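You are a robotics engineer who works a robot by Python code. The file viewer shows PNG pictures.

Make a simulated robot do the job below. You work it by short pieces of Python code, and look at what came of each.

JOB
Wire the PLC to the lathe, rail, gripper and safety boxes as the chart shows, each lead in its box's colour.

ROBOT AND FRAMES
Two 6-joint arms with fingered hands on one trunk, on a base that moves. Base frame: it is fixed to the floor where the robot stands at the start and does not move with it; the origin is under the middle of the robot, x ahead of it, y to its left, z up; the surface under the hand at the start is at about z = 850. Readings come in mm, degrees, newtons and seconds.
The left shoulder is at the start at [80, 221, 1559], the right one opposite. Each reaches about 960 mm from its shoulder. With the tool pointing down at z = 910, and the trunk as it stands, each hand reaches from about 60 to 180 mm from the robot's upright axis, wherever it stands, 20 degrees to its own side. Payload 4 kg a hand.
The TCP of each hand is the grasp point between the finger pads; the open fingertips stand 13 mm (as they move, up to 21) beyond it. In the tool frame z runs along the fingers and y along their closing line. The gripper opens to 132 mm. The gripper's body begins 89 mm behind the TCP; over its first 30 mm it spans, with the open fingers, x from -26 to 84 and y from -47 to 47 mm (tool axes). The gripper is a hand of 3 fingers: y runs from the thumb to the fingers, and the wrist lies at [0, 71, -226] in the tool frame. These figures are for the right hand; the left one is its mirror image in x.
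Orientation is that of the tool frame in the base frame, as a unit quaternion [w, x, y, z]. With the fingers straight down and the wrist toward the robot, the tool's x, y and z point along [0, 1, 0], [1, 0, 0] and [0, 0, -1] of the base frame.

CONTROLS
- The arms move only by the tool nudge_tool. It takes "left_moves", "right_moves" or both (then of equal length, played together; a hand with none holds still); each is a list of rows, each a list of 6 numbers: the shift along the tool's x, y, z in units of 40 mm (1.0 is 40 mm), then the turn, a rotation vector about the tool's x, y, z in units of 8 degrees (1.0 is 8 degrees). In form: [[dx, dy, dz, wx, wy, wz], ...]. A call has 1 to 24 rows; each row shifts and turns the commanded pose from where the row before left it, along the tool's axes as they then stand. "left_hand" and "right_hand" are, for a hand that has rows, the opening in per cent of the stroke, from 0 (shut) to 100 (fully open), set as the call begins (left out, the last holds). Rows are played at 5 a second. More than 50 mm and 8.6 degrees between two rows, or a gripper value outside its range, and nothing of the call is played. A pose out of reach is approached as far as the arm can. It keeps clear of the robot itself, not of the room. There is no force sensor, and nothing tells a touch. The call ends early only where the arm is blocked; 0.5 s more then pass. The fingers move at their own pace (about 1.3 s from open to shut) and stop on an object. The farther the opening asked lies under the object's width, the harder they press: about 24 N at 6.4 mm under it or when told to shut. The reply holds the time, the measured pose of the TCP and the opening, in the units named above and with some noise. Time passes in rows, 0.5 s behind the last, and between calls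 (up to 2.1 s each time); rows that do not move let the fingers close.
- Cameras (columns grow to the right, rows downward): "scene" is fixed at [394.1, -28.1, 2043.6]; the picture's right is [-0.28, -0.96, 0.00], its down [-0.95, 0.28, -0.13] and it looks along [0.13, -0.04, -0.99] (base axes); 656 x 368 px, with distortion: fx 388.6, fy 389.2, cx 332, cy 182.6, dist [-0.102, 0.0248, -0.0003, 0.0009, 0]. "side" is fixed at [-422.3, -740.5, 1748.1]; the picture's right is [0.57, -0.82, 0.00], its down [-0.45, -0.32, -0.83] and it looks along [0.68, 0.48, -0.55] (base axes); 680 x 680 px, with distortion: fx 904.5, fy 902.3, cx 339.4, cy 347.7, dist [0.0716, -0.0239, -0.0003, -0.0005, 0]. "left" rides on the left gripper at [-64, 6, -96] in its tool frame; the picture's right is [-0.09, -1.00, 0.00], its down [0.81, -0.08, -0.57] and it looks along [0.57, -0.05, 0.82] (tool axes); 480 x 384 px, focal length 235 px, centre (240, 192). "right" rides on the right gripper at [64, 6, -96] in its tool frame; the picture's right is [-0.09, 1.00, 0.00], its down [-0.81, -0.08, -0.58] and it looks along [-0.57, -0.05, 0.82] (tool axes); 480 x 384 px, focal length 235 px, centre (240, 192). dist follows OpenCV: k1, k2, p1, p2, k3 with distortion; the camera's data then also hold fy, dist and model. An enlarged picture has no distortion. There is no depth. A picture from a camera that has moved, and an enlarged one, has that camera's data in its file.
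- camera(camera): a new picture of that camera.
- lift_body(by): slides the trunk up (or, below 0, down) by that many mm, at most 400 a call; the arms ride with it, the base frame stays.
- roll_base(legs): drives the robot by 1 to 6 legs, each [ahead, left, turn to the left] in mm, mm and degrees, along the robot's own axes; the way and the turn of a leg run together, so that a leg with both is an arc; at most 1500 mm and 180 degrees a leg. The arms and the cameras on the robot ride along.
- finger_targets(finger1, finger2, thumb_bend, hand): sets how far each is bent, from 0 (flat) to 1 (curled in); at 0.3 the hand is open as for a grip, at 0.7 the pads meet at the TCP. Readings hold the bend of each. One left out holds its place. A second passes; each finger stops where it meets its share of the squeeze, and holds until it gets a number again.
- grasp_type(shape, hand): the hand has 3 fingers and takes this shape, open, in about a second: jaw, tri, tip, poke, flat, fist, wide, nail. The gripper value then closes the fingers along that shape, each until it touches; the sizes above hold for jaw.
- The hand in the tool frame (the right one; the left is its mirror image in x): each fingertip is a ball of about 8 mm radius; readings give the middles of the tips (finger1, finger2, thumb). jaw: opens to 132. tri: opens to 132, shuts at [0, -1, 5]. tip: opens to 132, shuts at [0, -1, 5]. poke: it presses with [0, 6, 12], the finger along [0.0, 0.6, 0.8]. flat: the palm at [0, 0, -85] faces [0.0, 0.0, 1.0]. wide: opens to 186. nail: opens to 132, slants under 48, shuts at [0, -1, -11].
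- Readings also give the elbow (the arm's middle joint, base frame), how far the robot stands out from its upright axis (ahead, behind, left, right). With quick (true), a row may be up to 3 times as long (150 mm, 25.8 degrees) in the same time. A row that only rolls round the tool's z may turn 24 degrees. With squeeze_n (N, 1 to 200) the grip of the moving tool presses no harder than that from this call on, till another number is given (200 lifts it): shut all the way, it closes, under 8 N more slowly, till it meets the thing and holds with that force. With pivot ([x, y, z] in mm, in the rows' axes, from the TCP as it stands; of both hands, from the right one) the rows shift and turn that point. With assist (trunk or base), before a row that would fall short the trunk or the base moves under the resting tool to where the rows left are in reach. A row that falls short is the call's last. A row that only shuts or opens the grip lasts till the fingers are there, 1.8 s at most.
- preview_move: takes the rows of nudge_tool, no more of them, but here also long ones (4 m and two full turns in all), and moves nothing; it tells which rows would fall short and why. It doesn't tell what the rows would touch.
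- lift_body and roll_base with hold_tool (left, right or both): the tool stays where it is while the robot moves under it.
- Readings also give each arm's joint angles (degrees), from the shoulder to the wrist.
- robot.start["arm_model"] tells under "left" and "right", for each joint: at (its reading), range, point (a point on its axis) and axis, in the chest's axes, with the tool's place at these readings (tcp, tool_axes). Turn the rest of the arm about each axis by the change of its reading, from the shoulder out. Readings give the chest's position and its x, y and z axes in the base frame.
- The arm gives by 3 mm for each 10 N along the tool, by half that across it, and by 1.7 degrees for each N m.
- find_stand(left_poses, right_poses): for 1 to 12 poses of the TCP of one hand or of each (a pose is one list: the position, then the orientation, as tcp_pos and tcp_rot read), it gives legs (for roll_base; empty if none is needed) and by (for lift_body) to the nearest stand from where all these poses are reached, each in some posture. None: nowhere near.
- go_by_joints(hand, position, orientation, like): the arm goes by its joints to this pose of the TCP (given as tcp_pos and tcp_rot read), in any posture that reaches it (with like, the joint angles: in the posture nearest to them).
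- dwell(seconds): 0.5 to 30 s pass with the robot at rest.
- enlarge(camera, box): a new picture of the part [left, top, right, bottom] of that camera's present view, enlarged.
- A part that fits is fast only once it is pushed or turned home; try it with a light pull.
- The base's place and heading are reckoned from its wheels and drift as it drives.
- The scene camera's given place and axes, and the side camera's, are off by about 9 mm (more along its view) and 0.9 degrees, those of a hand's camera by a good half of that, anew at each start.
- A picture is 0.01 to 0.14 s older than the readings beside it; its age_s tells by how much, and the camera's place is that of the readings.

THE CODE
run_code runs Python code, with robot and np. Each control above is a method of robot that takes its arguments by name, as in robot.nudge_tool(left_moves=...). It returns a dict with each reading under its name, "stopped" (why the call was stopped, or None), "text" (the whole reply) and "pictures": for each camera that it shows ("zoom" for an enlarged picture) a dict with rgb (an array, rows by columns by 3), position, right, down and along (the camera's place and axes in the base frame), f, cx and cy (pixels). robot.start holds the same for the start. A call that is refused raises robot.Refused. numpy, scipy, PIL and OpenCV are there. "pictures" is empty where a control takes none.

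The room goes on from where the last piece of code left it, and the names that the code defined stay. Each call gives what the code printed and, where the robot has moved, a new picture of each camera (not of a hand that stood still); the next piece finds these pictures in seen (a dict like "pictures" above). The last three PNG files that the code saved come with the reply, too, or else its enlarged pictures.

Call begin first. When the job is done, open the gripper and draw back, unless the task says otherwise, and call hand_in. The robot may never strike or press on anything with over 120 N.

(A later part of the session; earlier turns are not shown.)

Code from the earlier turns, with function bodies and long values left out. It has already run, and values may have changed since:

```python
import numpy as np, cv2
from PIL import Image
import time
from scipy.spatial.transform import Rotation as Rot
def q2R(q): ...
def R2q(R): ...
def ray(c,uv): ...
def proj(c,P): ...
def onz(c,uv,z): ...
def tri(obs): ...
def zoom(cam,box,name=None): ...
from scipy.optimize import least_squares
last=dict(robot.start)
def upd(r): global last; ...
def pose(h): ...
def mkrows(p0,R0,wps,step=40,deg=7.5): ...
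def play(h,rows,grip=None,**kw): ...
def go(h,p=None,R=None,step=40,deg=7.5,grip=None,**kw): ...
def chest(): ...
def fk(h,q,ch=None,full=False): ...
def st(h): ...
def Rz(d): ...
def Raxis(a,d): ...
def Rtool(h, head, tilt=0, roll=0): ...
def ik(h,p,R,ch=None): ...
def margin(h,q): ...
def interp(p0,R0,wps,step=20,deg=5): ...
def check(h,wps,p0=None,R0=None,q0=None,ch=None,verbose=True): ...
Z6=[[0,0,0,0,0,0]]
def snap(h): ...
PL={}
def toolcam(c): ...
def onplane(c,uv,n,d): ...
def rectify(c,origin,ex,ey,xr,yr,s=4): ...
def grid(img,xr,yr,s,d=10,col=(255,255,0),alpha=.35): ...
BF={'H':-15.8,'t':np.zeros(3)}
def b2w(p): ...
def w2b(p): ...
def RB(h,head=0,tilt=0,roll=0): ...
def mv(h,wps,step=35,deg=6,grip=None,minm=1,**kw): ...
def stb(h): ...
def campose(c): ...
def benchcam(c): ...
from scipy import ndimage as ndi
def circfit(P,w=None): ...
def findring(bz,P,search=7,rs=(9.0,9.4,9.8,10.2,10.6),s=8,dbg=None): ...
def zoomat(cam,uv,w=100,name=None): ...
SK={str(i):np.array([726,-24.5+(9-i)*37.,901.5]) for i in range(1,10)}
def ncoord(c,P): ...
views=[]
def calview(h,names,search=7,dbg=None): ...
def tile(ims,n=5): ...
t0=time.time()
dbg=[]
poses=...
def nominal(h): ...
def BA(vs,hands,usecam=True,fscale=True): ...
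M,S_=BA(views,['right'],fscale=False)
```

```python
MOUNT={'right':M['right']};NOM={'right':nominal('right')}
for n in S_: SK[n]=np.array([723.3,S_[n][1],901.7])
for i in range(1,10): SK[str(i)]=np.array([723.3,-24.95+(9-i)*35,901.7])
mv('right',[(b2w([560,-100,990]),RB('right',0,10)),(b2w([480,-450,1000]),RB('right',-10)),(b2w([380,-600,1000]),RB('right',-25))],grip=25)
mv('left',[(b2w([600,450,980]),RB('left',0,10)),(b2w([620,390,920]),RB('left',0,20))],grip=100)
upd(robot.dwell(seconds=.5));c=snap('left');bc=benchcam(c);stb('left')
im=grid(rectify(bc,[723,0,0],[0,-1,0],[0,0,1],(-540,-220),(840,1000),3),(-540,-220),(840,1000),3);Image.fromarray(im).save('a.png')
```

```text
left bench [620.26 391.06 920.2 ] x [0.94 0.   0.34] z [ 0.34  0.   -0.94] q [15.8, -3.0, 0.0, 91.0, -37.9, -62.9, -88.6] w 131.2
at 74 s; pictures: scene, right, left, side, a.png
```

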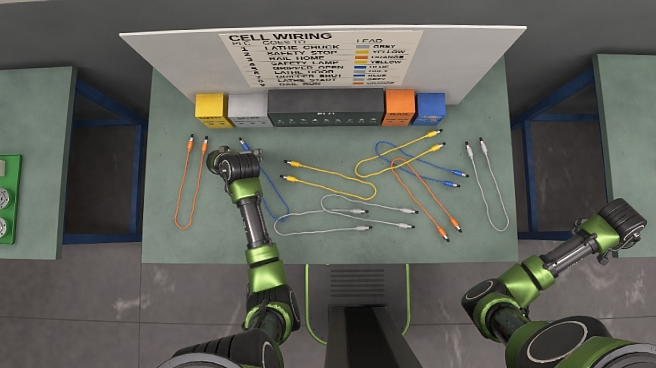

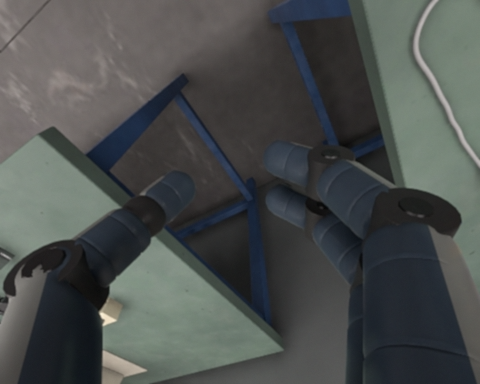

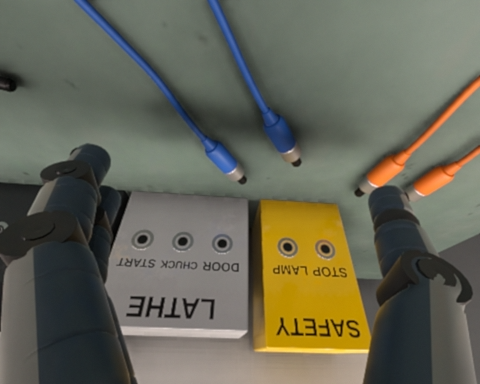

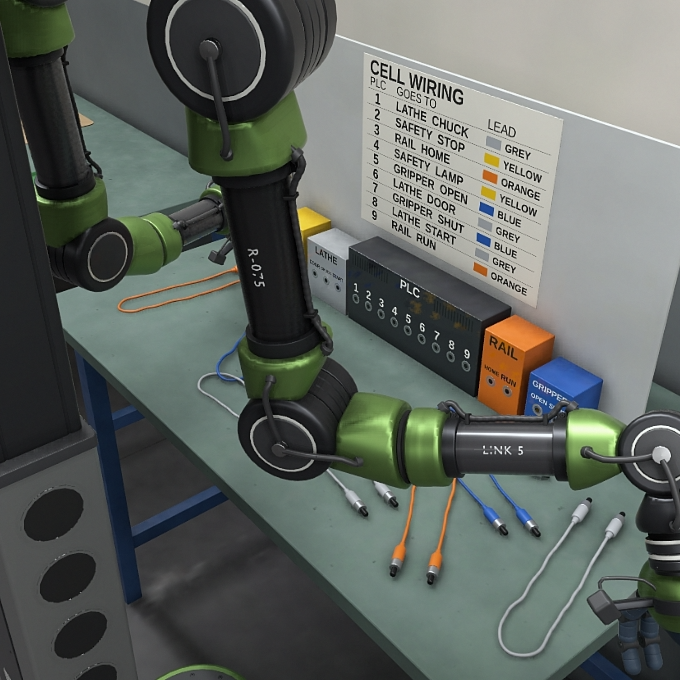

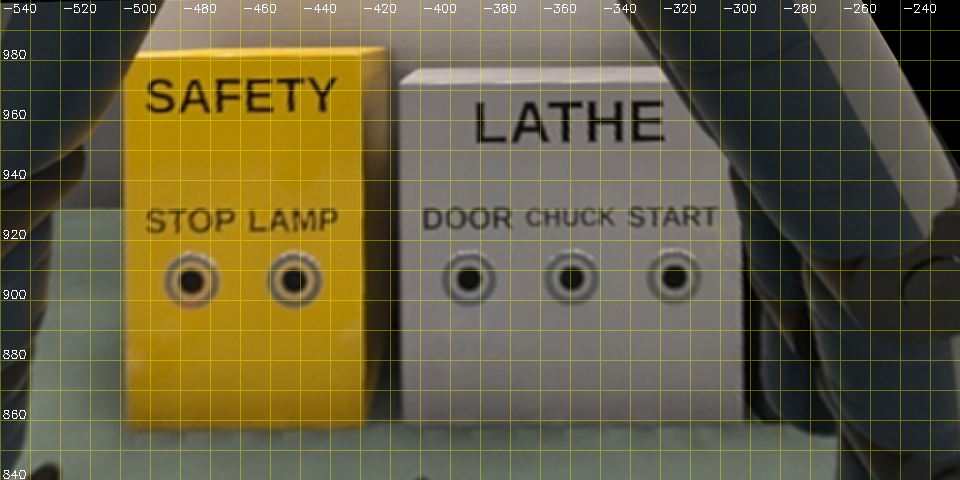

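```python
for n,v in dict(STOP=476,LAMP=441.5,DOOR=383.5,CHUCK=349.5,START=315).items(): SK[n]=np.array([723.3,v,906.])
for i in range(1,5): SK[str(i)][2]=905
_fr=findring
def findring2(bz,P,search=7,dbg=None): return _fr(bz,P,search,rs=(8.7,9.0,9.3,9.6,9.9),dbg=dbg)
findring=findring2
poses=[([620,390,920],0,20,0),([670,400,910],0,0,0),([670,360,915],0,20,0),([640,380,930],22,0,0),([650,410,930],0,0,-24),([650,330,930],0,10,20),([640,400,930],-20,10,0),
([600,300,930],0,30,0),([670,290,920],0,28,-10),([650,230,940],10,0,-12),([600,200,905],0,15,0),([670,150,915],0,0,12),([640,130,930],15,20,0),([660,60,920],0,15,0)]
for p,hd,tl,rl in poses:
    wp=[(b2w(p),RB('left',hd,tl,rl))]
    m,_=check('left',wp,verbose=False)
    if m<2: print('skip',p,m);continue
    mv('left',wp)
    bc=benchcam(snap('left'))
    names=[n for n in SK if 120<proj(bc,SK[n])[0]<375 and (SK[n]-bc['position'])@bc['along']>0 and np.linalg.norm(SK[n]-bc['position'])<300]
    calview('left',names)
M,S_=BA(views,['left','right'],fscale=False)
Image.fromarray(views[-1]['rgb']).save('a.png')
```

```text
[620.42 389.75 918.7 ] [-64.57   6.04 -96.4 ] {'STOP': ([476.7, 905.7], 9.3, 0.96), 'LAMP': ([442.3, 906.0], 9.26, 0.96), 'DOOR': ([383.8, 906.5], 9.2, 0.85), 'CHUCK': ([349.4, 906.8], 9.2, 0.84), 'START': ([315.0, 907.1], 9.2, 0.83)}
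[671.88 398.5  910.2 ] [-64.82   6.44 -97.04] {'STOP': ([474.1, 907.8], 9.15, 0.93), 'LAMP': ([440.5, 908.2], 9.11, 0.94), 'DOOR': ([383.5, 908.7], 8.96, 0.58), 'CHUCK': ([350.1, 909.1], 8.97, 0.56)}
[667.22 359.87 917.  ] [-63.71   5.02 -95.64] {'LAMP': ([442.6, 906.6], 9.27, 0.95), 'DOOR': ([384.4, 907.0], 9.16, 0.84), 'CHUCK': ([350.1, 907.3], 9.15, 0.85), 'START': ([316.0, 907.6], 9.16, 0.84)}
[640.64 379.99 928.  ] [-63.95   6.19 -95.36] {'STOP': ([477.7, 904.2], 9.4, 0.92), 'LAMP': ([443.1, 904.6], 9.36, 0.93), 'DOOR': ([384.4, 905.2], 9.23, 0.64), 'CHUCK': ([350.1, 905.6], 9.21, 0.71)}
[649.51 409.62 931.2 ] [-62.82   4.62 -94.36] {'STOP': ([477.0, 905.0], 9.14, 0.94), 'LAMP': ([443.3, 905.4], 9.12, 0.95), 'DOOR': ([386.2, 905.9], 9.04, 0.78), 'CHUCK': ([352.7, 906.2], 9.05, 0.75), 'START': ([319.2, 906.6], 9.08, 0.73)}
[651.1 328.7 930.1] [-64.47   4.38 -95.38] {'LAMP': ([438.1, 906.5], 9.29, 0.92), 'DOOR': ([380.0, 907.1], 9.16, 0.81), 'CHUCK': ([345.9, 907.5], 9.13, 0.85), 'START': ([311.8, 907.9], 9.11, 0.82)}
[639.53 401.19 930.6 ] [-64.64   4.69 -94.85] {'STOP': ([475.2, 905.7], 9.24, 0.81), 'LAMP': ([441.2, 906.0], 9.21, 0.96), 'DOOR': ([383.4, 906.4], 9.12, 0.83), 'CHUCK': ([349.4, 906.7], 9.14, 0.83), 'START': ([315.5, 907.0], 9.15, 0.8)}
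[600.8  301.89 929.7 ] [-64.19   5.89 -95.56] {'1': ([260.3, 907.3], 9.38, 0.95), '2': ([225.9, 907.6], 9.39, 0.94), 'LAMP': ([439.9, 905.6], 9.25, 0.94), 'DOOR': ([381.4, 906.1], 9.22, 0.83), 'CHUCK': ([346.9, 906.4], 9.2, 0.84), 'START': ([312.5, 906.7], 9.2, 0.85)}
[670.02 288.64 922.4 ] [-65.15   5.89 -95.1 ] {'1': ([261.1, 906.3], 9.3, 0.96), '2': ([227.0, 906.7], 9.3, 0.96), 'DOOR': ([381.5, 904.9], 9.13, 0.68), 'CHUCK': ([347.2, 905.3], 9.18, 0.83), 'START': ([313.0, 905.6], 9.16, 0.84)}
[649.94 229.96 938.4 ] [-65.29   5.04 -95.88] {'1': ([262.1, 905.4], 9.32, 0.95), 'CHUCK': ([348.6, 904.3], 9.4, 0.67), 'START': ([314.1, 904.7], 9.29, 0.75)}
[599.62 199.19 904.4 ] [-62.96   4.7  -95.07] {'1': ([259.8, 905.5], 9.34, 0.95), '2': ([225.5, 905.7], 9.33, 0.96), '3': ([191.3, 906.0], 9.33, 0.96), '4': ([157.0, 906.2], 9.33, 0.96), 'START': ([311.8, 905.0], 9.2, 0.84)}
[669.29 150.94 914.5 ] [-63.06   7.03 -94.76] {'2': ([220.3, 907.0], 9.19, 0.95), '3': ([186.6, 907.3], 9.15, 0.94), '4': ([153.0, 907.7], 9.13, 0.93), '5': ([119.4, 908.0], 9.11, 0.94)}
[642.92 128.82 931.1 ] [-65.49   4.61 -95.62] {'1': ([260.8, 904.5], 9.53, 0.94), '2': ([226.0, 904.8], 9.5, 0.95), '3': ([191.2, 905.1], 9.47, 0.95), '4': ([156.5, 905.4], 9.45, 0.94), '5': ([121.8, 905.7], 9.42, 0.93), '6': ([87.2, 906.0], 9.41, 0.91)}
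[656.99  61.09 920.5 ] [-63.69   6.76 -95.  ] {'4': ([152.7, 906.1], 9.33, 0.96), '5': ([118.5, 906.4], 9.32, 0.96), '6': ([84.3, 906.6], 9.3, 0.96), '7': ([50.1, 906.9], 9.29, 0.97), '8': ([15.9, 907.1], 9.29, 0.97)}
px rms 0.010699939755642289 pose sd [0.67 0.51 0.45 0.05 0.03 0.06] cam res [0.34 0.66 0.53 0.05 0.05 0.06]
left nom [-64.2    5.52 -95.43] d [-4.82  4.57  1.76 -0.12  0.15  0.44] f% -4.029821417252684e-08 sd [0.49 0.48 0.47 0.12 0.07 0.06] 0.0009999973509850911
right nom [ 64.08   6.52 -96.53] d [-3.84  3.62  9.3  -0.08 -0.04  0.49] f% -2.8576629031889603e-06 sd [0.48 0.55 0.49 0.11 0.09 0.08] 0.0009999957834417143
STOP [723.52 473.86 901.67]
LAMP [723.46 438.81 901.72]
DOOR [723.41 379.3  901.71]
CHUCK [723.42 344.3  901.74]
START [723.39 309.29 901.77]
1 [723.36 256.31 901.91]
2 [723.42 221.32 901.88]
3 [723.37 186.26 901.88]
4 [723.32 151.23 901.88]
5 [723.39 116.22 901.8 ]
6 [723.32  81.15 901.78]
7 [723.25  46.08 901.75]
8 [723.09  11.04 901.78]
9 [723.05 -23.92 901.75]
HOME [722.97 -78.31 901.73]
RUN [ 722.89 -113.2   901.73]
OPEN [ 722.79 -173.91  901.72]
SHUT [ 722.75 -208.72  901.7 ]
at 101 s; pictures: scene, left, side, a.png
```

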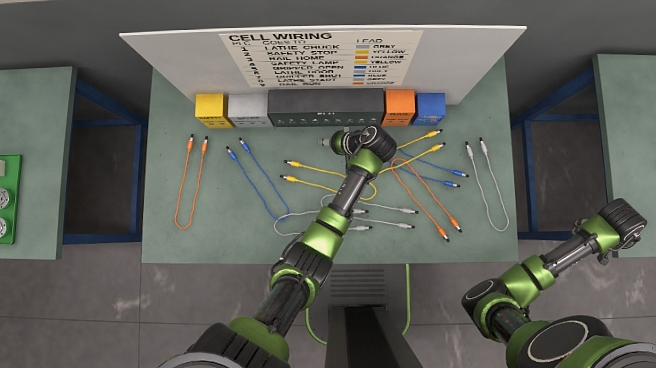

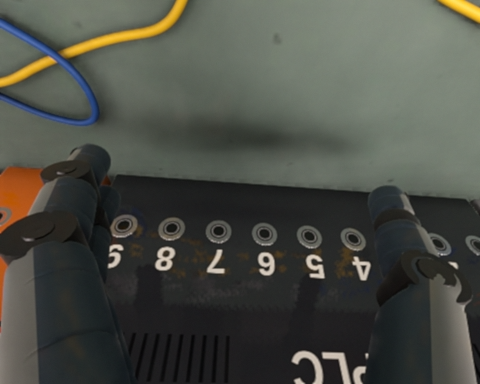

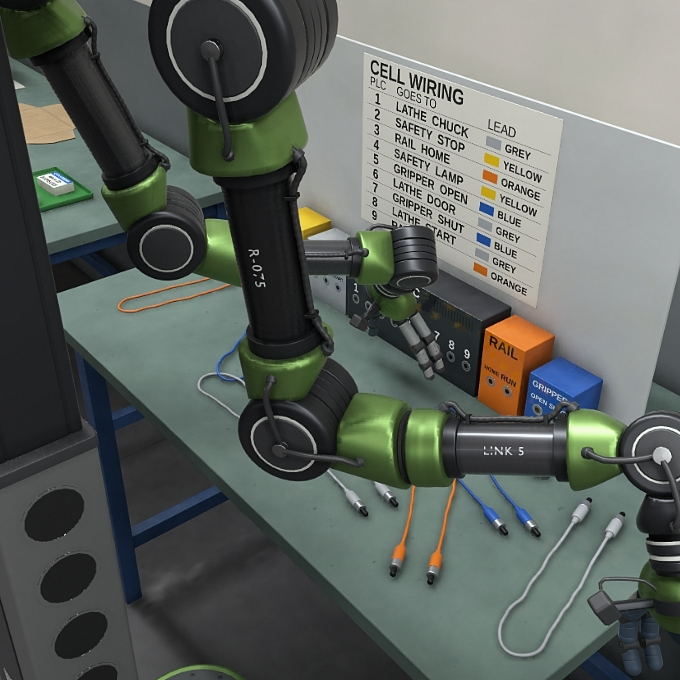

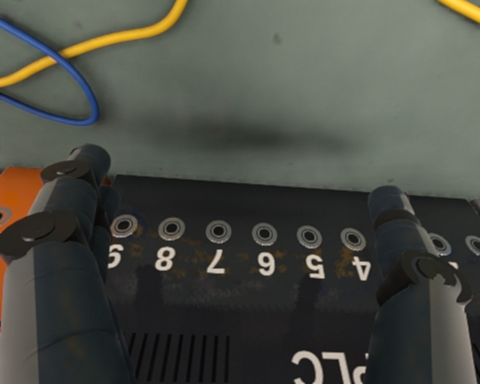

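```python
MOUNT={h:M[h] for h in M};NOM={h:nominal(h) for h in M}
for n in S_: SK[n]=np.array([723.2,S_[n][1],901.76])
BF['H']=-15.86
def tcam(h,c):
    d={k:c[k] for k in('rgb','f','cx','cy')};p,R,_=MOUNT[h]
    d.update(position=p.copy(),right=R[:,0],down=R[:,1],along=R[:,2]);return d
def bestpose(h,c):
    p,R=pose(h);cp,cR=campose(c);R2=cR@NOM[h][1].T;Rm=Rot.from_matrix([R,R2]).mean().as_matrix()
    return .55*p+.45*(cp-Rm@NOM[h][0]),Rm
def bcam(h,c,bp=None):
    if bp is None:
        p,R=bestpose(h,c);p=w2b(p);R=Rz(-BF['H'])@R
    else: p,R=bp
    d=tcam(h,c);d['position']=p+R@d['position']
    for k in('right','down','along'): d[k]=R@d[k]
    d['tp'],d['tR']=p,R;return d
def ballpts(c,P,r):
    o=c['position'];d=np.array(P)-o;L=np.linalg.norm(d);d/=L;a=np.cross(d,[.3,.5,.8]);a/=np.linalg.norm(a);b=np.cross(d,a)
    t=np.linspace(0,2*np.pi,60);return proj(c,np.array(P)-d*r*r/L+r*np.sqrt(1-r*r/L/L)*(np.outer(np.cos(t),a)+np.outer(np.sin(t),b)))
def poly(im,uv,col=(255,0,255),closed=False): cv2.polylines(im,[np.round(np.array(uv)*16).astype(np.int32)],closed,col,1,cv2.LINE_AA,4)
for k in PL: print(k,w2b(PL[k][0]),round(PL[k][1]+15.8))
mv('left',[(b2w([620,100,950]),RB('left',20,10)),(b2w([580,200,930]),RB('left',70))],grip=25)
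upd(robot.dwell(seconds=.5));ims=[]
for h in('left','right'):
    z=zoom(h,[160,120,320,248]);tc=tcam(h,z);im=z['rgb'].copy()
    for P in last[h+'_fingertips']: poly(im,ballpts(tc,P,8))
    ims.append(im)
Image.fromarray(np.hstack(ims)).save('a.png')
v1=bcam('left',snap('left'))
Image.fromarray(grid(rectify(v1,[0,0,857.5],[0,-1,0],[1,0,0],(-280,-140),(520,640),6),(-280,-140),(520,640),6)).save('b.png')
```

```text
oL1 [669.7  528.16 859.  ] -7
oL2 [662.37 482.14 859.  ] -9
bL1 [632.62 390.25 859.  ] 33
bL2 [661.53 349.91 859.  ] 33
yC1 [605.68 194.61 859.  ] 76
yC2 [560.18 206.65 859.  ] 76
gA1 [459.     4.76 859.  ] -93
gA2 [407.42  -6.79 859.  ] -88
gB1 [ 459.18 -149.11  859.  ] -99
gB2 [ 413.77 -136.53  859.  ] -98
yR1 [ 701.02 -236.74  859.  ] -70
yR2 [ 656.58 -245.72  859.  ] -66
bR1 [ 575.19 -313.3   859.  ] -104
bR2 [ 542.19 -283.54  859.  ] -103
oR1 [ 422.66 -294.12  859.  ] -146
oR2 [ 394.42 -255.9   859.  ] -146
gR1 [ 641.91 -354.72  859.  ] 15
gR2 [ 654.74 -400.63  859.  ] 15
left worst margin (-12.4, 5, array([612.58,  33.88, 930.  ])) jump 3.7 end q [  -5.85   11.61    0.     77.22  -11.62 -127.44  -18.32]
Traceback (most recent call last):
  File "code19", line 23, in <module>
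    mv('left',[(b2w([620,100,950]),RB('left',20,10)),(b2w([580,200,930]),RB('left',70))],grip=25)
    ~~^^^^^^^^^^^^^^^^^^^^^^^^^^^^^^^^^^^^^^^^^^^^^^^^^^^^^^^^^^^^^^^^^^^^^^^^^^^^^^^^^^^^^^^^^^^
  File "code11", line 8, in mv
    if m<minm: check(h,wps);raise Exception('margin')
                            ^^^^^^^^^^^^^^^^^^^^^^^^^
Exception: margin
at 101 s; pictures: none, as the robot has not moved
```

```python
mv('left',[(b2w([620,200,960]),RB('left',10,10)),(b2w([632,390,915]),RB('left',33))],grip=25)
upd(robot.dwell(seconds=.5));ims=[]
for h in('left','right'):
    z=zoom(h,[160,120,320,248]);tc=tcam(h,z);im=z['rgb'].copy()
    for P in last[h+'_fingertips']: poly(im,ballpts(tc,P,8))
    ims.append(im)
Image.fromarray(np.hstack(ims)).save('a.png')
v1=bcam('left',snap('left'))
Image.fromarray(grid(rectify(v1,[0,0,857.5],[0,-1,0],[1,0,0],(-450,-300),(580,730),6),(-450,-300),(580,730),6)).save('b.png')
```

```text
at 104 s; pictures: scene, left, side, a.png, b.png
```

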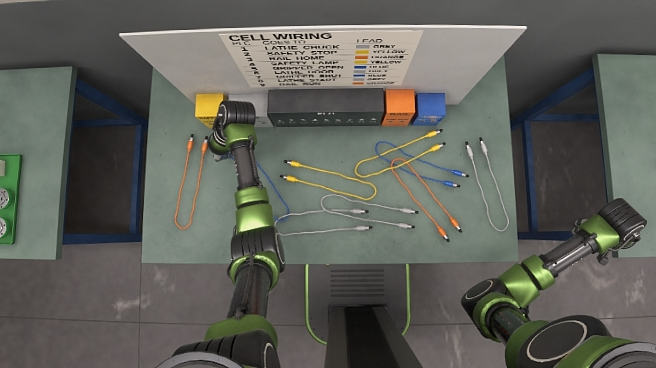

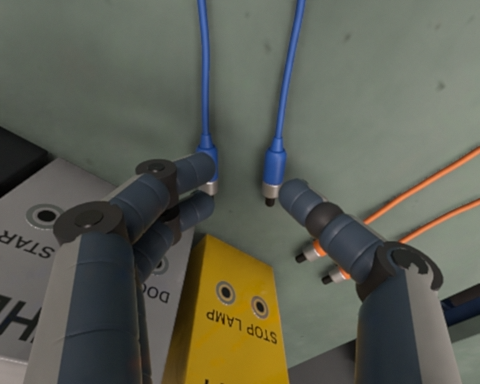

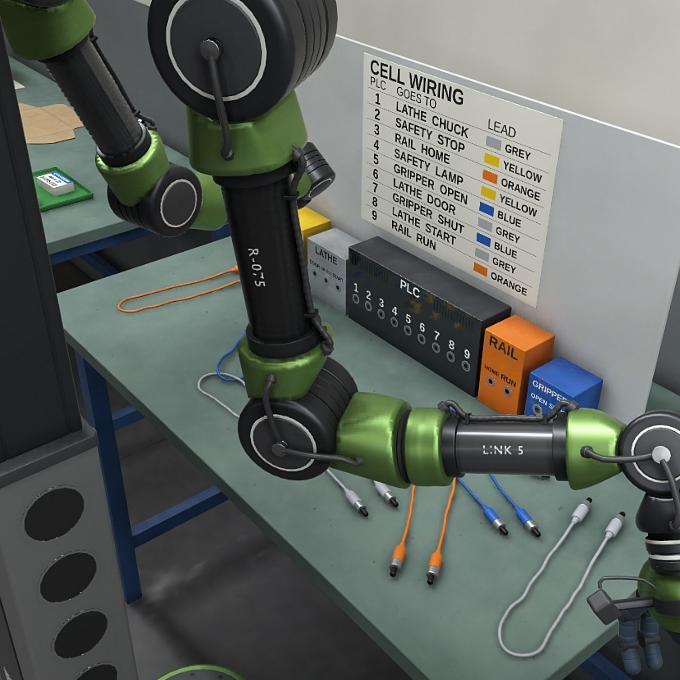

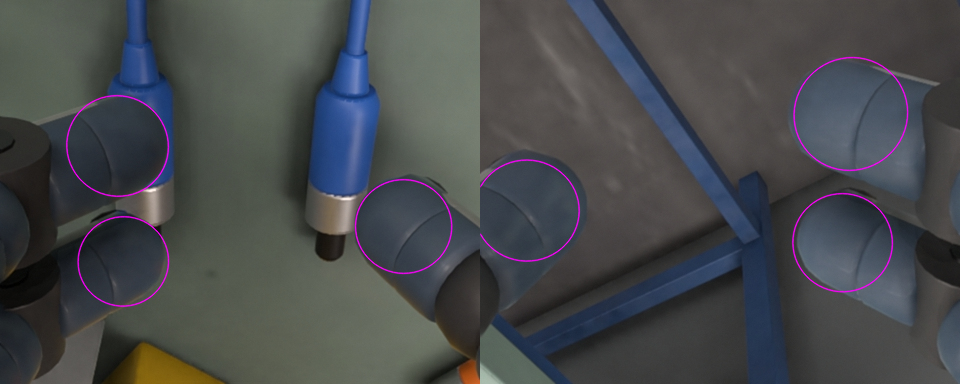

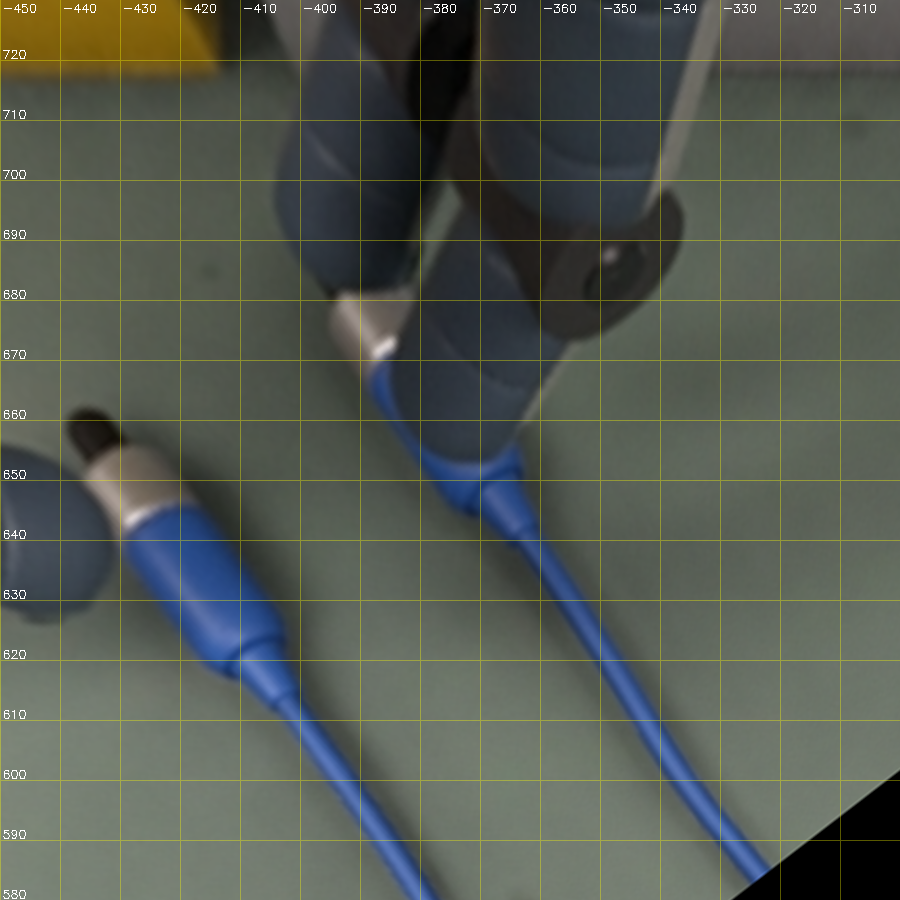

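```python
def look(h,P,w=90):
    upd(robot.dwell(seconds=.5));c=snap(h);bc=bcam(h,c);z=zoomat(h,proj(bc,P),w);return bcam(h,z,(bc['tp'],bc['tR']))
P0=np.array([637,416,857.5])
mv('left',[(b2w([640,416,905]),RB('left',33))],grip=60)
va=look('left',P0,100)
mv('left',[(b2w([620,420,925]),RB('left',0)),(b2w([625,420,915]),RB('left',-45))],grip=60)
vb=look('left',P0,120)
Image.fromarray(cv2.resize(np.hstack([va['rgb'],vb['rgb']]),None,fx=1.5,fy=1.5,interpolation=cv2.INTER_CUBIC)).save('a.png')
stb('left')
```

```text
left bench [625.2  417.87 914.6 ] x [ 0.71 -0.7  -0.  ] z [-0.01 -0.   -1.  ] q [21.1, 4.2, 0.0, 84.6, -19.1, -53.1, -149.3] w 79.8
at 110 s; pictures: scene, left, side, a.png
```

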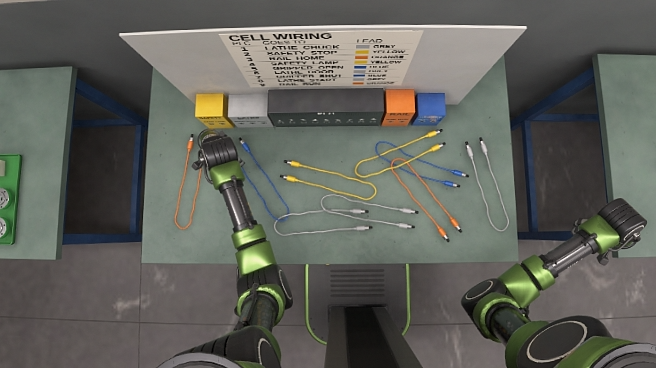

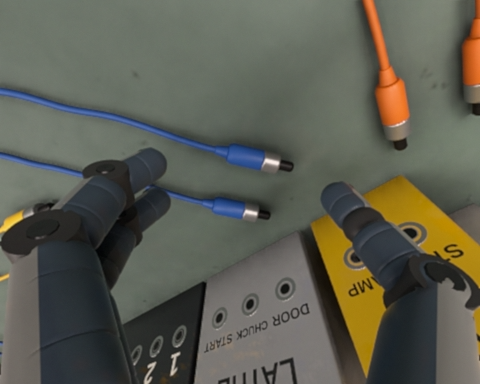

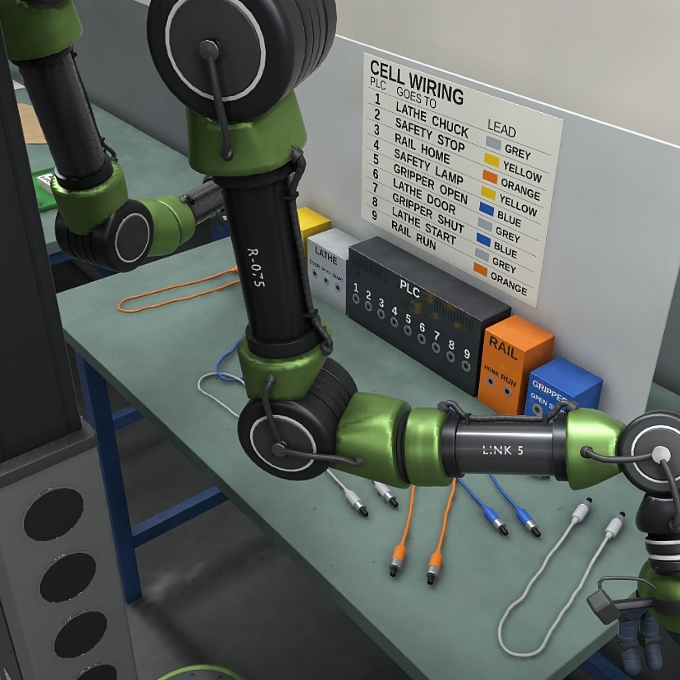

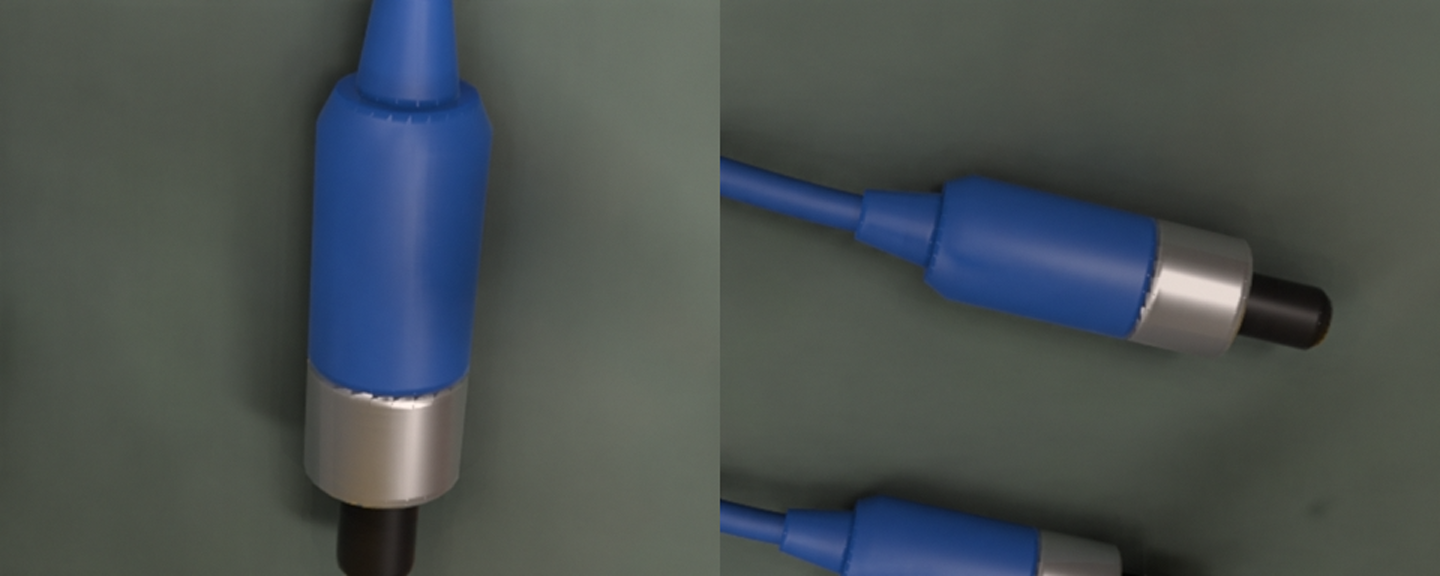

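```python
def plane_n(c,a,b):
    n=np.cross(ray(c,np.array(a)/1.5)[1],ray(c,np.array(b)/1.5)[1]);return n/np.linalg.norm(n)
na1,na2=plane_n(va,(317,130),(309,360)),plane_n(va,(492,130),(469,370))
nb1,nb2=plane_n(vb,(255,177),(438,217)),plane_n(vb,(228,298),(410,340))
na=(na1+na2)/2;nb=(nb1+nb2)/2;ax=np.cross(na,nb);ax/=np.linalg.norm(ax);ax*=np.sign(ax[0])
Pc=np.linalg.solve(np.array([na,nb,ax]),[na@va['position'],nb@vb['position'],ax@P0])
print(Pc,ax,'radii',[abs(n@(Pc-c['position'])) for n,c in((na1,va),(na2,va),(nb1,vb),(nb2,vb))])
ey=nb/np.linalg.norm(nb)
Image.fromarray(grid(rectify(vb,Pc,ax,ey,(-35,40),(-14,14),16),(-35,40),(-14,14),16,d=2,alpha=.2)).save('a.png')
print((vb['position']-Pc)@ax,np.linalg.norm(vb['position']-Pc))
```

```text
[635.16 418.52 857.64] [ 0.81  0.59 -0.01] radii [np.float64(7.384474444816546), np.float64(7.384474444816437), np.float64(7.3798238490558035), np.float64(7.37982384905623)]
-30.559383819639674 169.90973089748258
at 110 s; pictures: a.png
```

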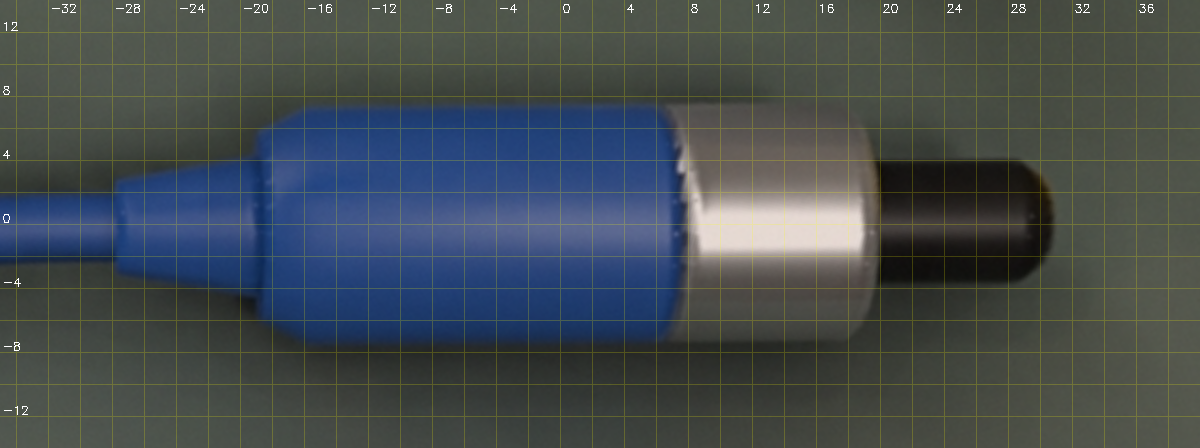

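```python
# plug model: s forward from the nut's front face
PROF=[(-45.8,2.95),(-37.0,4.3),(-37.0,5.9),(-34.3,7.4),(-11.6,7.4),(-11.6,7.5),(-0.8,7.5),(0,6.7),(0,3.85),(10.0,3.85),(11.4,3.1),(12.0,2.2),(12.0,0)]
def prof_r(s): return np.interp(s,[-80,-45.81,-45.8,-37.01,-37,-34.3,-0.8,0,0.01,10,11.4,12,12.01],[2.1,2.1,2.95,4.3,5.9,7.4,7.5,6.7,3.85,3.85,3.1,2.2,0])
def frame(a):
    a=a/np.linalg.norm(a);b=np.cross([0,0,1.],a);b/=np.linalg.norm(b);return np.c_[a,b,np.cross(a,b)]
def contour(P,a,C,caps=()):
    d=C-P;cs=d@a;rad=d-cs*a;cr=np.linalg.norm(rad);e1=rad/cr;e2=np.cross(a,e1);out=[]
    def add(s,r,phi,tag):
        ct=(r+np.tan(phi)*(s-cs))/cr
        if abs(ct)>=1:return
        for sg in(1,-1):
            e=ct*e1+sg*np.sqrt(1-ct*ct)*e2;out.append((P+s*a+r*e,np.cos(phi)*e+np.sin(phi)*a,tag))
    def arc(s,r,lo,hi,tag):
        for th in np.linspace(-np.pi,np.pi,int(r*7),endpoint=False):
            phi=np.arctan((cr*np.cos(th)-r)/(s-cs))
            if lo<=np.degrees(phi)<=hi:
                e=np.cos(th)*e1+np.sin(th)*e2;out.append((P+s*a+r*e,np.cos(phi)*e+np.sin(phi)*a,tag))
    for s in np.arange(-45,-37,1.): add(s,np.interp(s,[-45.8,-37],[2.95,4.3]),np.radians(-8.7),0)
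    for s in np.arange(-36.7,-34.4,.7): add(s,np.interp(s,[-37,-34.3],[5.9,7.4]),np.radians(-29),1)
    for s in np.arange(-33.5,-12,.8): add(s,7.4,0,1)
    for s in np.arange(-11,-1,.8): add(s,7.5,0,2)
    for s in np.arange(.8,10,.7): add(s,3.85,0,3)
    arc(-37,5.9,-89.9,-29,1);arc(-.8,7.5,0,45,2);arc(0,6.7,45,89.9,2);arc(10,3.85,0,28,3);arc(11.4,3.1,28,56,3);arc(12,2.2,56,89.9,3)
    X=np.array([o[0] for o in out]);N=np.array([o[1] for o in out]);T=np.array([o[2] for o in out])
    D=C-X;L=np.linalg.norm(D,axis=1);D/=L[:,None];t=np.arange(.5,45,.7)
    Y=(X+N*.5)[:,None]+D[:,None]*t[None,:,None]-P;s=Y@a;rr=np.linalg.norm(Y-s[...,None]*a,axis=2)
    vis=~(rr<prof_r(s)).any(1)
    for A,B,r in caps:
        for k in np.linspace(0,1,8):
            Q=A+(B-A)*k;w=Q-X;tt=np.clip((w*D).sum(1),0,None);vis&=np.linalg.norm(w-D*tt[:,None],axis=1)>r
    return X[vis],N[vis],T[vis]
def fingercaps(h,tp=np.zeros(3),tR=np.eye(3),mg=.8):
    caps=[]
    for i,P in enumerate(last[h+'_fingertips']):
        P=np.array(P,float);d1=np.array([0,20,-18.]) if i<2 else np.array([0,-14,-21.]);d2=np.array([0,20,-35.]) if i<2 else np.array([0,-28,-29.])
        caps+=[(tp+tR@P,tp+tR@(P+d1),8.3+mg),(tp+tR@(P+d1),tp+tR@(P+d1+d2),10+mg)]
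    return caps
def prep(c):
    if 'lab' not in c:
        g=(c['rgb'].astype(np.float32)/255)**.75*255;c['lab']=cv2.GaussianBlur(g,(0,0),1.0)
    return c['lab']
def edges(c,X,N,rng):
    im=prep(c);uv=np.atleast_2d(proj(c,X));n2=np.atleast_2d(proj(c,X+N*.1))-uv;ppm=np.linalg.norm(n2,axis=1)*10;n2/=np.linalg.norm(n2,axis=1)[:,None]
    k=np.median(ppm);t=np.arange(-rng*k-1,rng*k+1.01,.5);tg=np.c_[-n2[:,1],n2[:,0]];pr=0
    for o in(-1.5,0,1.5):
        Q=uv[:,None]+n2[:,None]*t[None,:,None]+tg[:,None]*o
        pr=pr+cv2.remap(im,(Q[...,0]-.5*0).astype(np.float32),(Q[...,1]).astype(np.float32),cv2.INTER_LINEAR,borderMode=cv2.BORDER_REPLICATE)/3
    g=np.linalg.norm(pr[:,4:]-pr[:,:-4],axis=2)/2;t=t[2:-2]
    j=(g*np.exp(-.5*(t/(rng*k))**2)).argmax(1);i=np.arange(len(j));gm=g[i,j]
    w=np.clip(g-.6*gm[:,None],0,None)*(np.abs(np.arange(len(t))[None]-j[:,None])<=4);tt=(w*t).sum(1)/(w.sum(1)+1e-9)
    H,W=im.shape[:2];ok=(gm>1.5)&(j>0)&(j<len(t)-1)&(uv[:,0]>3)&(uv[:,0]<W-4)&(uv[:,1]>3)&(uv[:,1]<H-4)
    return uv+n2*tt[:,None],ok,gm
def rays(c,uv):
    v=np.outer((uv[:,0]-c['cx'])/c['f'],c['right'])+np.outer((uv[:,1]-c['cy'])/c['f'],c['down'])+c['along'];return v/np.linalg.norm(v,axis=1)[:,None]
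def fitplug(cams,P,a,sig=(20,20,20,20,20),caps=(),rngs=(3,2,1.2,.8,.5,.4),prior=None):
    P=np.array(P,float);a=np.array(a,float);a/=np.linalg.norm(a);Pp,ap=prior if prior else (P.copy(),a.copy());Fp=frame(ap);sig=np.array(sig,float)
    for rng in rngs:
        F=frame(a);dat=[];tot=0
        for c in cams:
            X,N,T=contour(P,a,c['position'],caps);uv,ok,gm=edges(c,X,N,rng);tot+=len(X)
            Y=c['position']+rays(c,uv[ok])*np.linalg.norm(X[ok]-c['position'],axis=1)[:,None]
            dat.append(((X[ok]-P)@F,N[ok]@F,Y,np.clip(gm[ok]/6,.3,1)))
        Xl,Nl,Y,w=[np.concatenate(z) for z in zip(*dat)]
        def up(x):
            Fn=F@Rot.from_rotvec([0,x[3],x[4]]).as_matrix();return P+F@x[:3]+20*(Fn[:,0]-a),Fn
        sc=max(.08,rng/5)
        def res(x,raw=False):
            Pn,Fn=up(x);e=(((Y-Pn)@Fn-Xl)*Nl).sum(1)
            if raw:return e
            r=np.sign(e)*np.sqrt(np.log1p((e/sc)**2))*w*.5
            return np.r_[r,(Fp.T@(Pn-20*Fn[:,0]-Pp+20*ap))/sig[:3],np.degrees(Fp[:,1:].T@Fn[:,0])/sig[3:]]
        s=least_squares(res,np.zeros(5),x_scale=[1,1,1,.03,.03]);e=res(s.x,True);P,Fn=up(s.x);a=Fn[:,0]
    sd=np.sqrt(np.diag(np.linalg.inv(s.jac.T@s.jac)));sd[3:]=np.degrees(sd[3:])
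    return dict(P=P,a=a,inl=float((np.abs(e)<.2).sum()/tot),n=tot,rms=float(np.sqrt(np.mean(e[np.abs(e)<.3]**2))),sd=sd)
def drawplug(c,P,a,caps=(),im=None,col=(255,0,255)):
    im=c['rgb'].copy() if im is None else im;X,N,T=contour(P,a,c['position'],caps)
    for p in proj(c,X): cv2.circle(im,(int(round(p[0]*16)),int(round(p[1]*16))),14,col,-1,cv2.LINE_AA,4)
    return im
def hp(a): return round(float(np.degrees(np.arctan2(a[1],a[0]))),1),round(float(np.degrees(np.arcsin(a[2]))),1)
for cams in([va],[vb],[va,vb]):
    f=fitplug(cams,Pc+ax*18.3+[.7,.7,-.5],ax);print(f['P'],hp(f['a']),round(f['inl'],2),f['n'],round(f['rms'],3),f['sd'])
Image.fromarray(cv2.resize(np.hstack([drawplug(va,f['P'],f['a']),drawplug(vb,f['P'],f['a'])]),None,fx=1.5,fy=1.5,interpolation=cv2.INTER_CUBIC)).save('a.png')
```

```text
[650.33 429.37 857.93] (36.0, -0.3) 0.92 169 0.057 [0.14 0.03 0.33 0.69 0.08]
[650.36 428.83 856.37] (36.1, -0.3) 0.95 173 0.057 [0.06 0.11 0.22 0.5  0.24]
[649.84 429.05 857.37] (36.0, -0.5) 0.83 342 0.09 [0.04 0.02 0.05 0.17 0.06]
at 110 s; pictures: a.png
```

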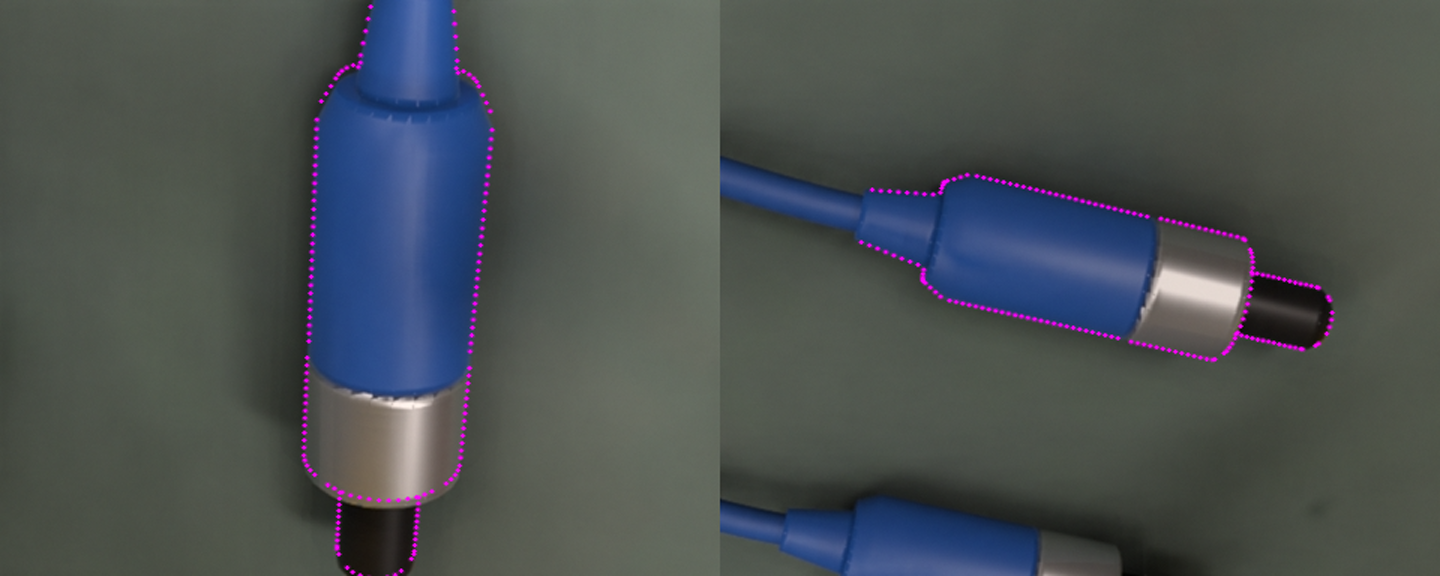

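```python
ZP=857.6;TILT=6;SG=-22.0
def bpose(h): p,R=pose(h);return w2b(p),Rz(-BF['H'])@R
def W(p,Rb): return (b2w(p),Rz(BF['H'])@Rb)
def grasp_pose(h,P,a,roll=0,tilt=TILT,dz=0):
    hd=np.degrees(np.arctan2(a[1],a[0]));R=Rtool(h,hd,tilt,roll);ah=np.array([a[0],a[1],0]);ah/=np.linalg.norm(ah)
    G=np.array(P)+SG*ah;G[2]=858.2+12*np.sin(np.radians(abs(tilt)))+15.5*abs(np.sin(np.radians(roll)))*.9+dz
    return G-R@np.array([0,-.3,4.6]),R
def show(*ims,name='a.png',k=1.25): Image.fromarray(cv2.resize(np.hstack(ims),None,fx=k,fy=k,interpolation=cv2.INTER_CUBIC)).save(name)
def seeplug(h,P,a,rngs=(3,2,1.2,.8,.5,.4),w=130,sig=(20,20,.6,20,1.5)):
    c=look(h,np.array(P)-17*np.array(a),w);caps=fingercaps(h,c['tp'],c['tR'])
    P=np.array(P,float);P[2]=ZP;a=np.array([a[0],a[1],0.]);f=fitplug([c],P,a,sig=sig,caps=caps,rngs=rngs)
    print('plug',f['P'],hp(f['a']),'inl',round(f['inl'],2),f['n']);return f,c,drawplug(c,f['P'],f['a'],caps)
def relmove(h,c,p,R,step=10,deg=4,grip=None,**kw):
    return play(h,mkrows(c['tp'],c['tR'],[(p,R)],step,deg),grip,**kw)
Pb,ab=f['P'],f['a']
gp,gR=grasp_pose('left',Pb,ab)
mv('left',[W(gp+[0,0,50],Rtool('left',0,3)),W(gp+[0,0,25],gR)],grip=22)
f,c,im=seeplug('left',Pb,ab);show(im);stb('left');print(gp)
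```

```text
plug [650.79 429.62 857.81] (36.0, -0.2) inl 0.98 163
left bench [632.81 416.7  888.9 ] x [0.8  0.59 0.11] z [ 0.09  0.06 -0.99] q [15.1, 16.2, 0.0, 64.2, -38.8, -91.1, -64.0] w 28.8
[631.83 415.6  864.03]
at 114 s; pictures: scene, left, side, a.png
```

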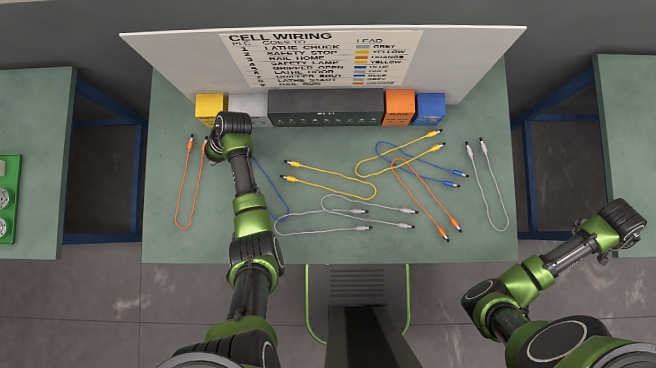

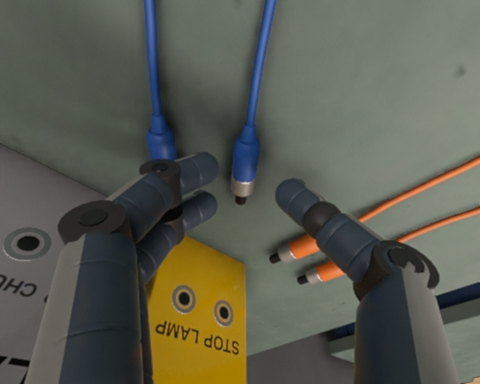

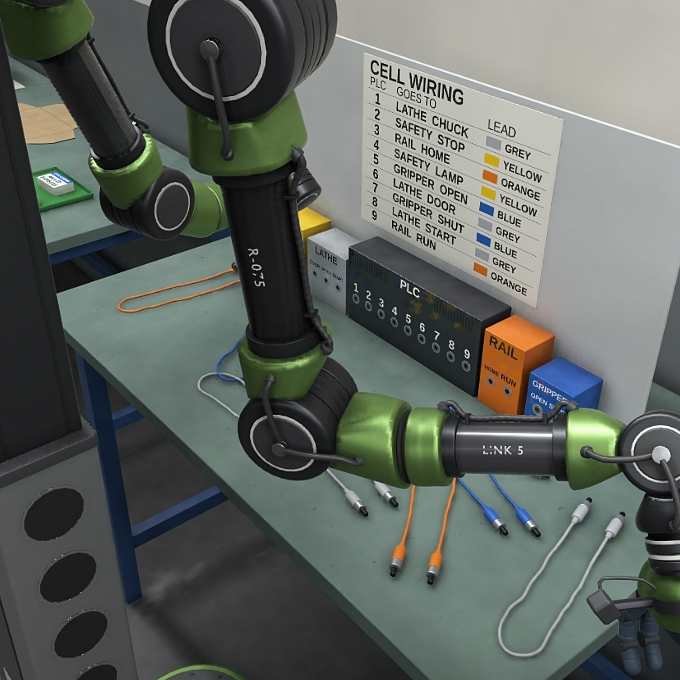

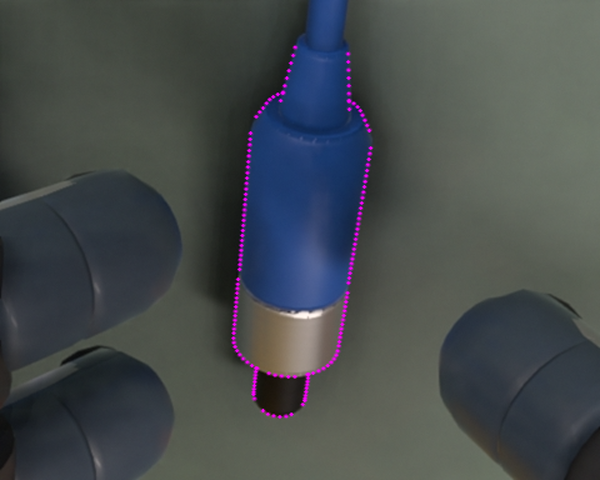

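```python
def inhand(h,guess=None,w=120,rngs=(3,2,1.2,.8,.5,.4),dwell=True):
    if dwell: upd(robot.dwell(seconds=.5))
    P,a=guess if guess is not None else HELD[h]
    tc=tcam(h,snap(h));z=tcam(h,zoomat(h,proj(tc,P-17*a),w));caps=fingercaps(h)
    # fit in a frame with z up
    Fz=np.diag([1,-1,-1.]);zz=dict(z)
    for k in('position','right','down','along'): zz[k]=Fz@z[k]
    f=fitplug([zz],Fz@P,Fz@a,sig=(4,2,3,4,8),caps=[(Fz@A,Fz@B,r) for A,B,r in caps],rngs=rngs)
    P,a=Fz@f['P'],Fz@f['a'];HELD[h]=(P,a);sx=np.sign(a[0])
    print('held: nut',P,'tip',P+12*a,'yaw %.1f pitch %.1f'%(np.degrees(np.arcsin(a[1])),np.degrees(np.arcsin(a[2]))),'inl',round(f['inl'],2),f['n'],'sd',f['sd'],'w',last[h+'_grip_width'])
    return drawplug(z,P,a,caps)
HELD={}
gp,gR=grasp_pose('left',f['P'],f['a']);gp[2]+=f['P'][2]-ZP
relmove('left',c,gp,gR,step=7)
f2,c2,im1=seeplug('left',f['P'],f['a']);stb('left')
HELD['left']=(c2['tR'].T@(f2['P']-c2['tp']),c2['tR'].T@f2['a']);print(HELD['left'])
upd(robot.nudge_tool(left_moves=Z6*4,left_hand=0));print(last['left_fingertips'],last['left_grip_width'])
im2=inhand('left');show(im1,im2)
```

```text
plug [650.22 428.74 857.61] (36.1, -0.5) inl 0.99 161
left bench [632.51 415.58 865.8 ] x [0.8  0.59 0.11] z [ 0.09  0.06 -0.99] q [15.0, 17.7, 0.0, 58.0, -38.7, -87.3, -61.0] w 29.3
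(array([21.13, -0.36,  9.95]), array([ 0.99, -0.  ,  0.11]))
[[-11.8, 12.4, 4.4], [11.7, 10.8, 5.3], [0.6, -12.6, 3.2]] 9.7
held: nut [21.15 -0.94 10.05] tip [33.06 -1.52 11.44] yaw -2.8 pitch 6.6 inl 0.98 90 sd [0.29 0.04 0.34 0.37 0.08] w 9.8
at 118 s; pictures: scene, left, side, a.png
```

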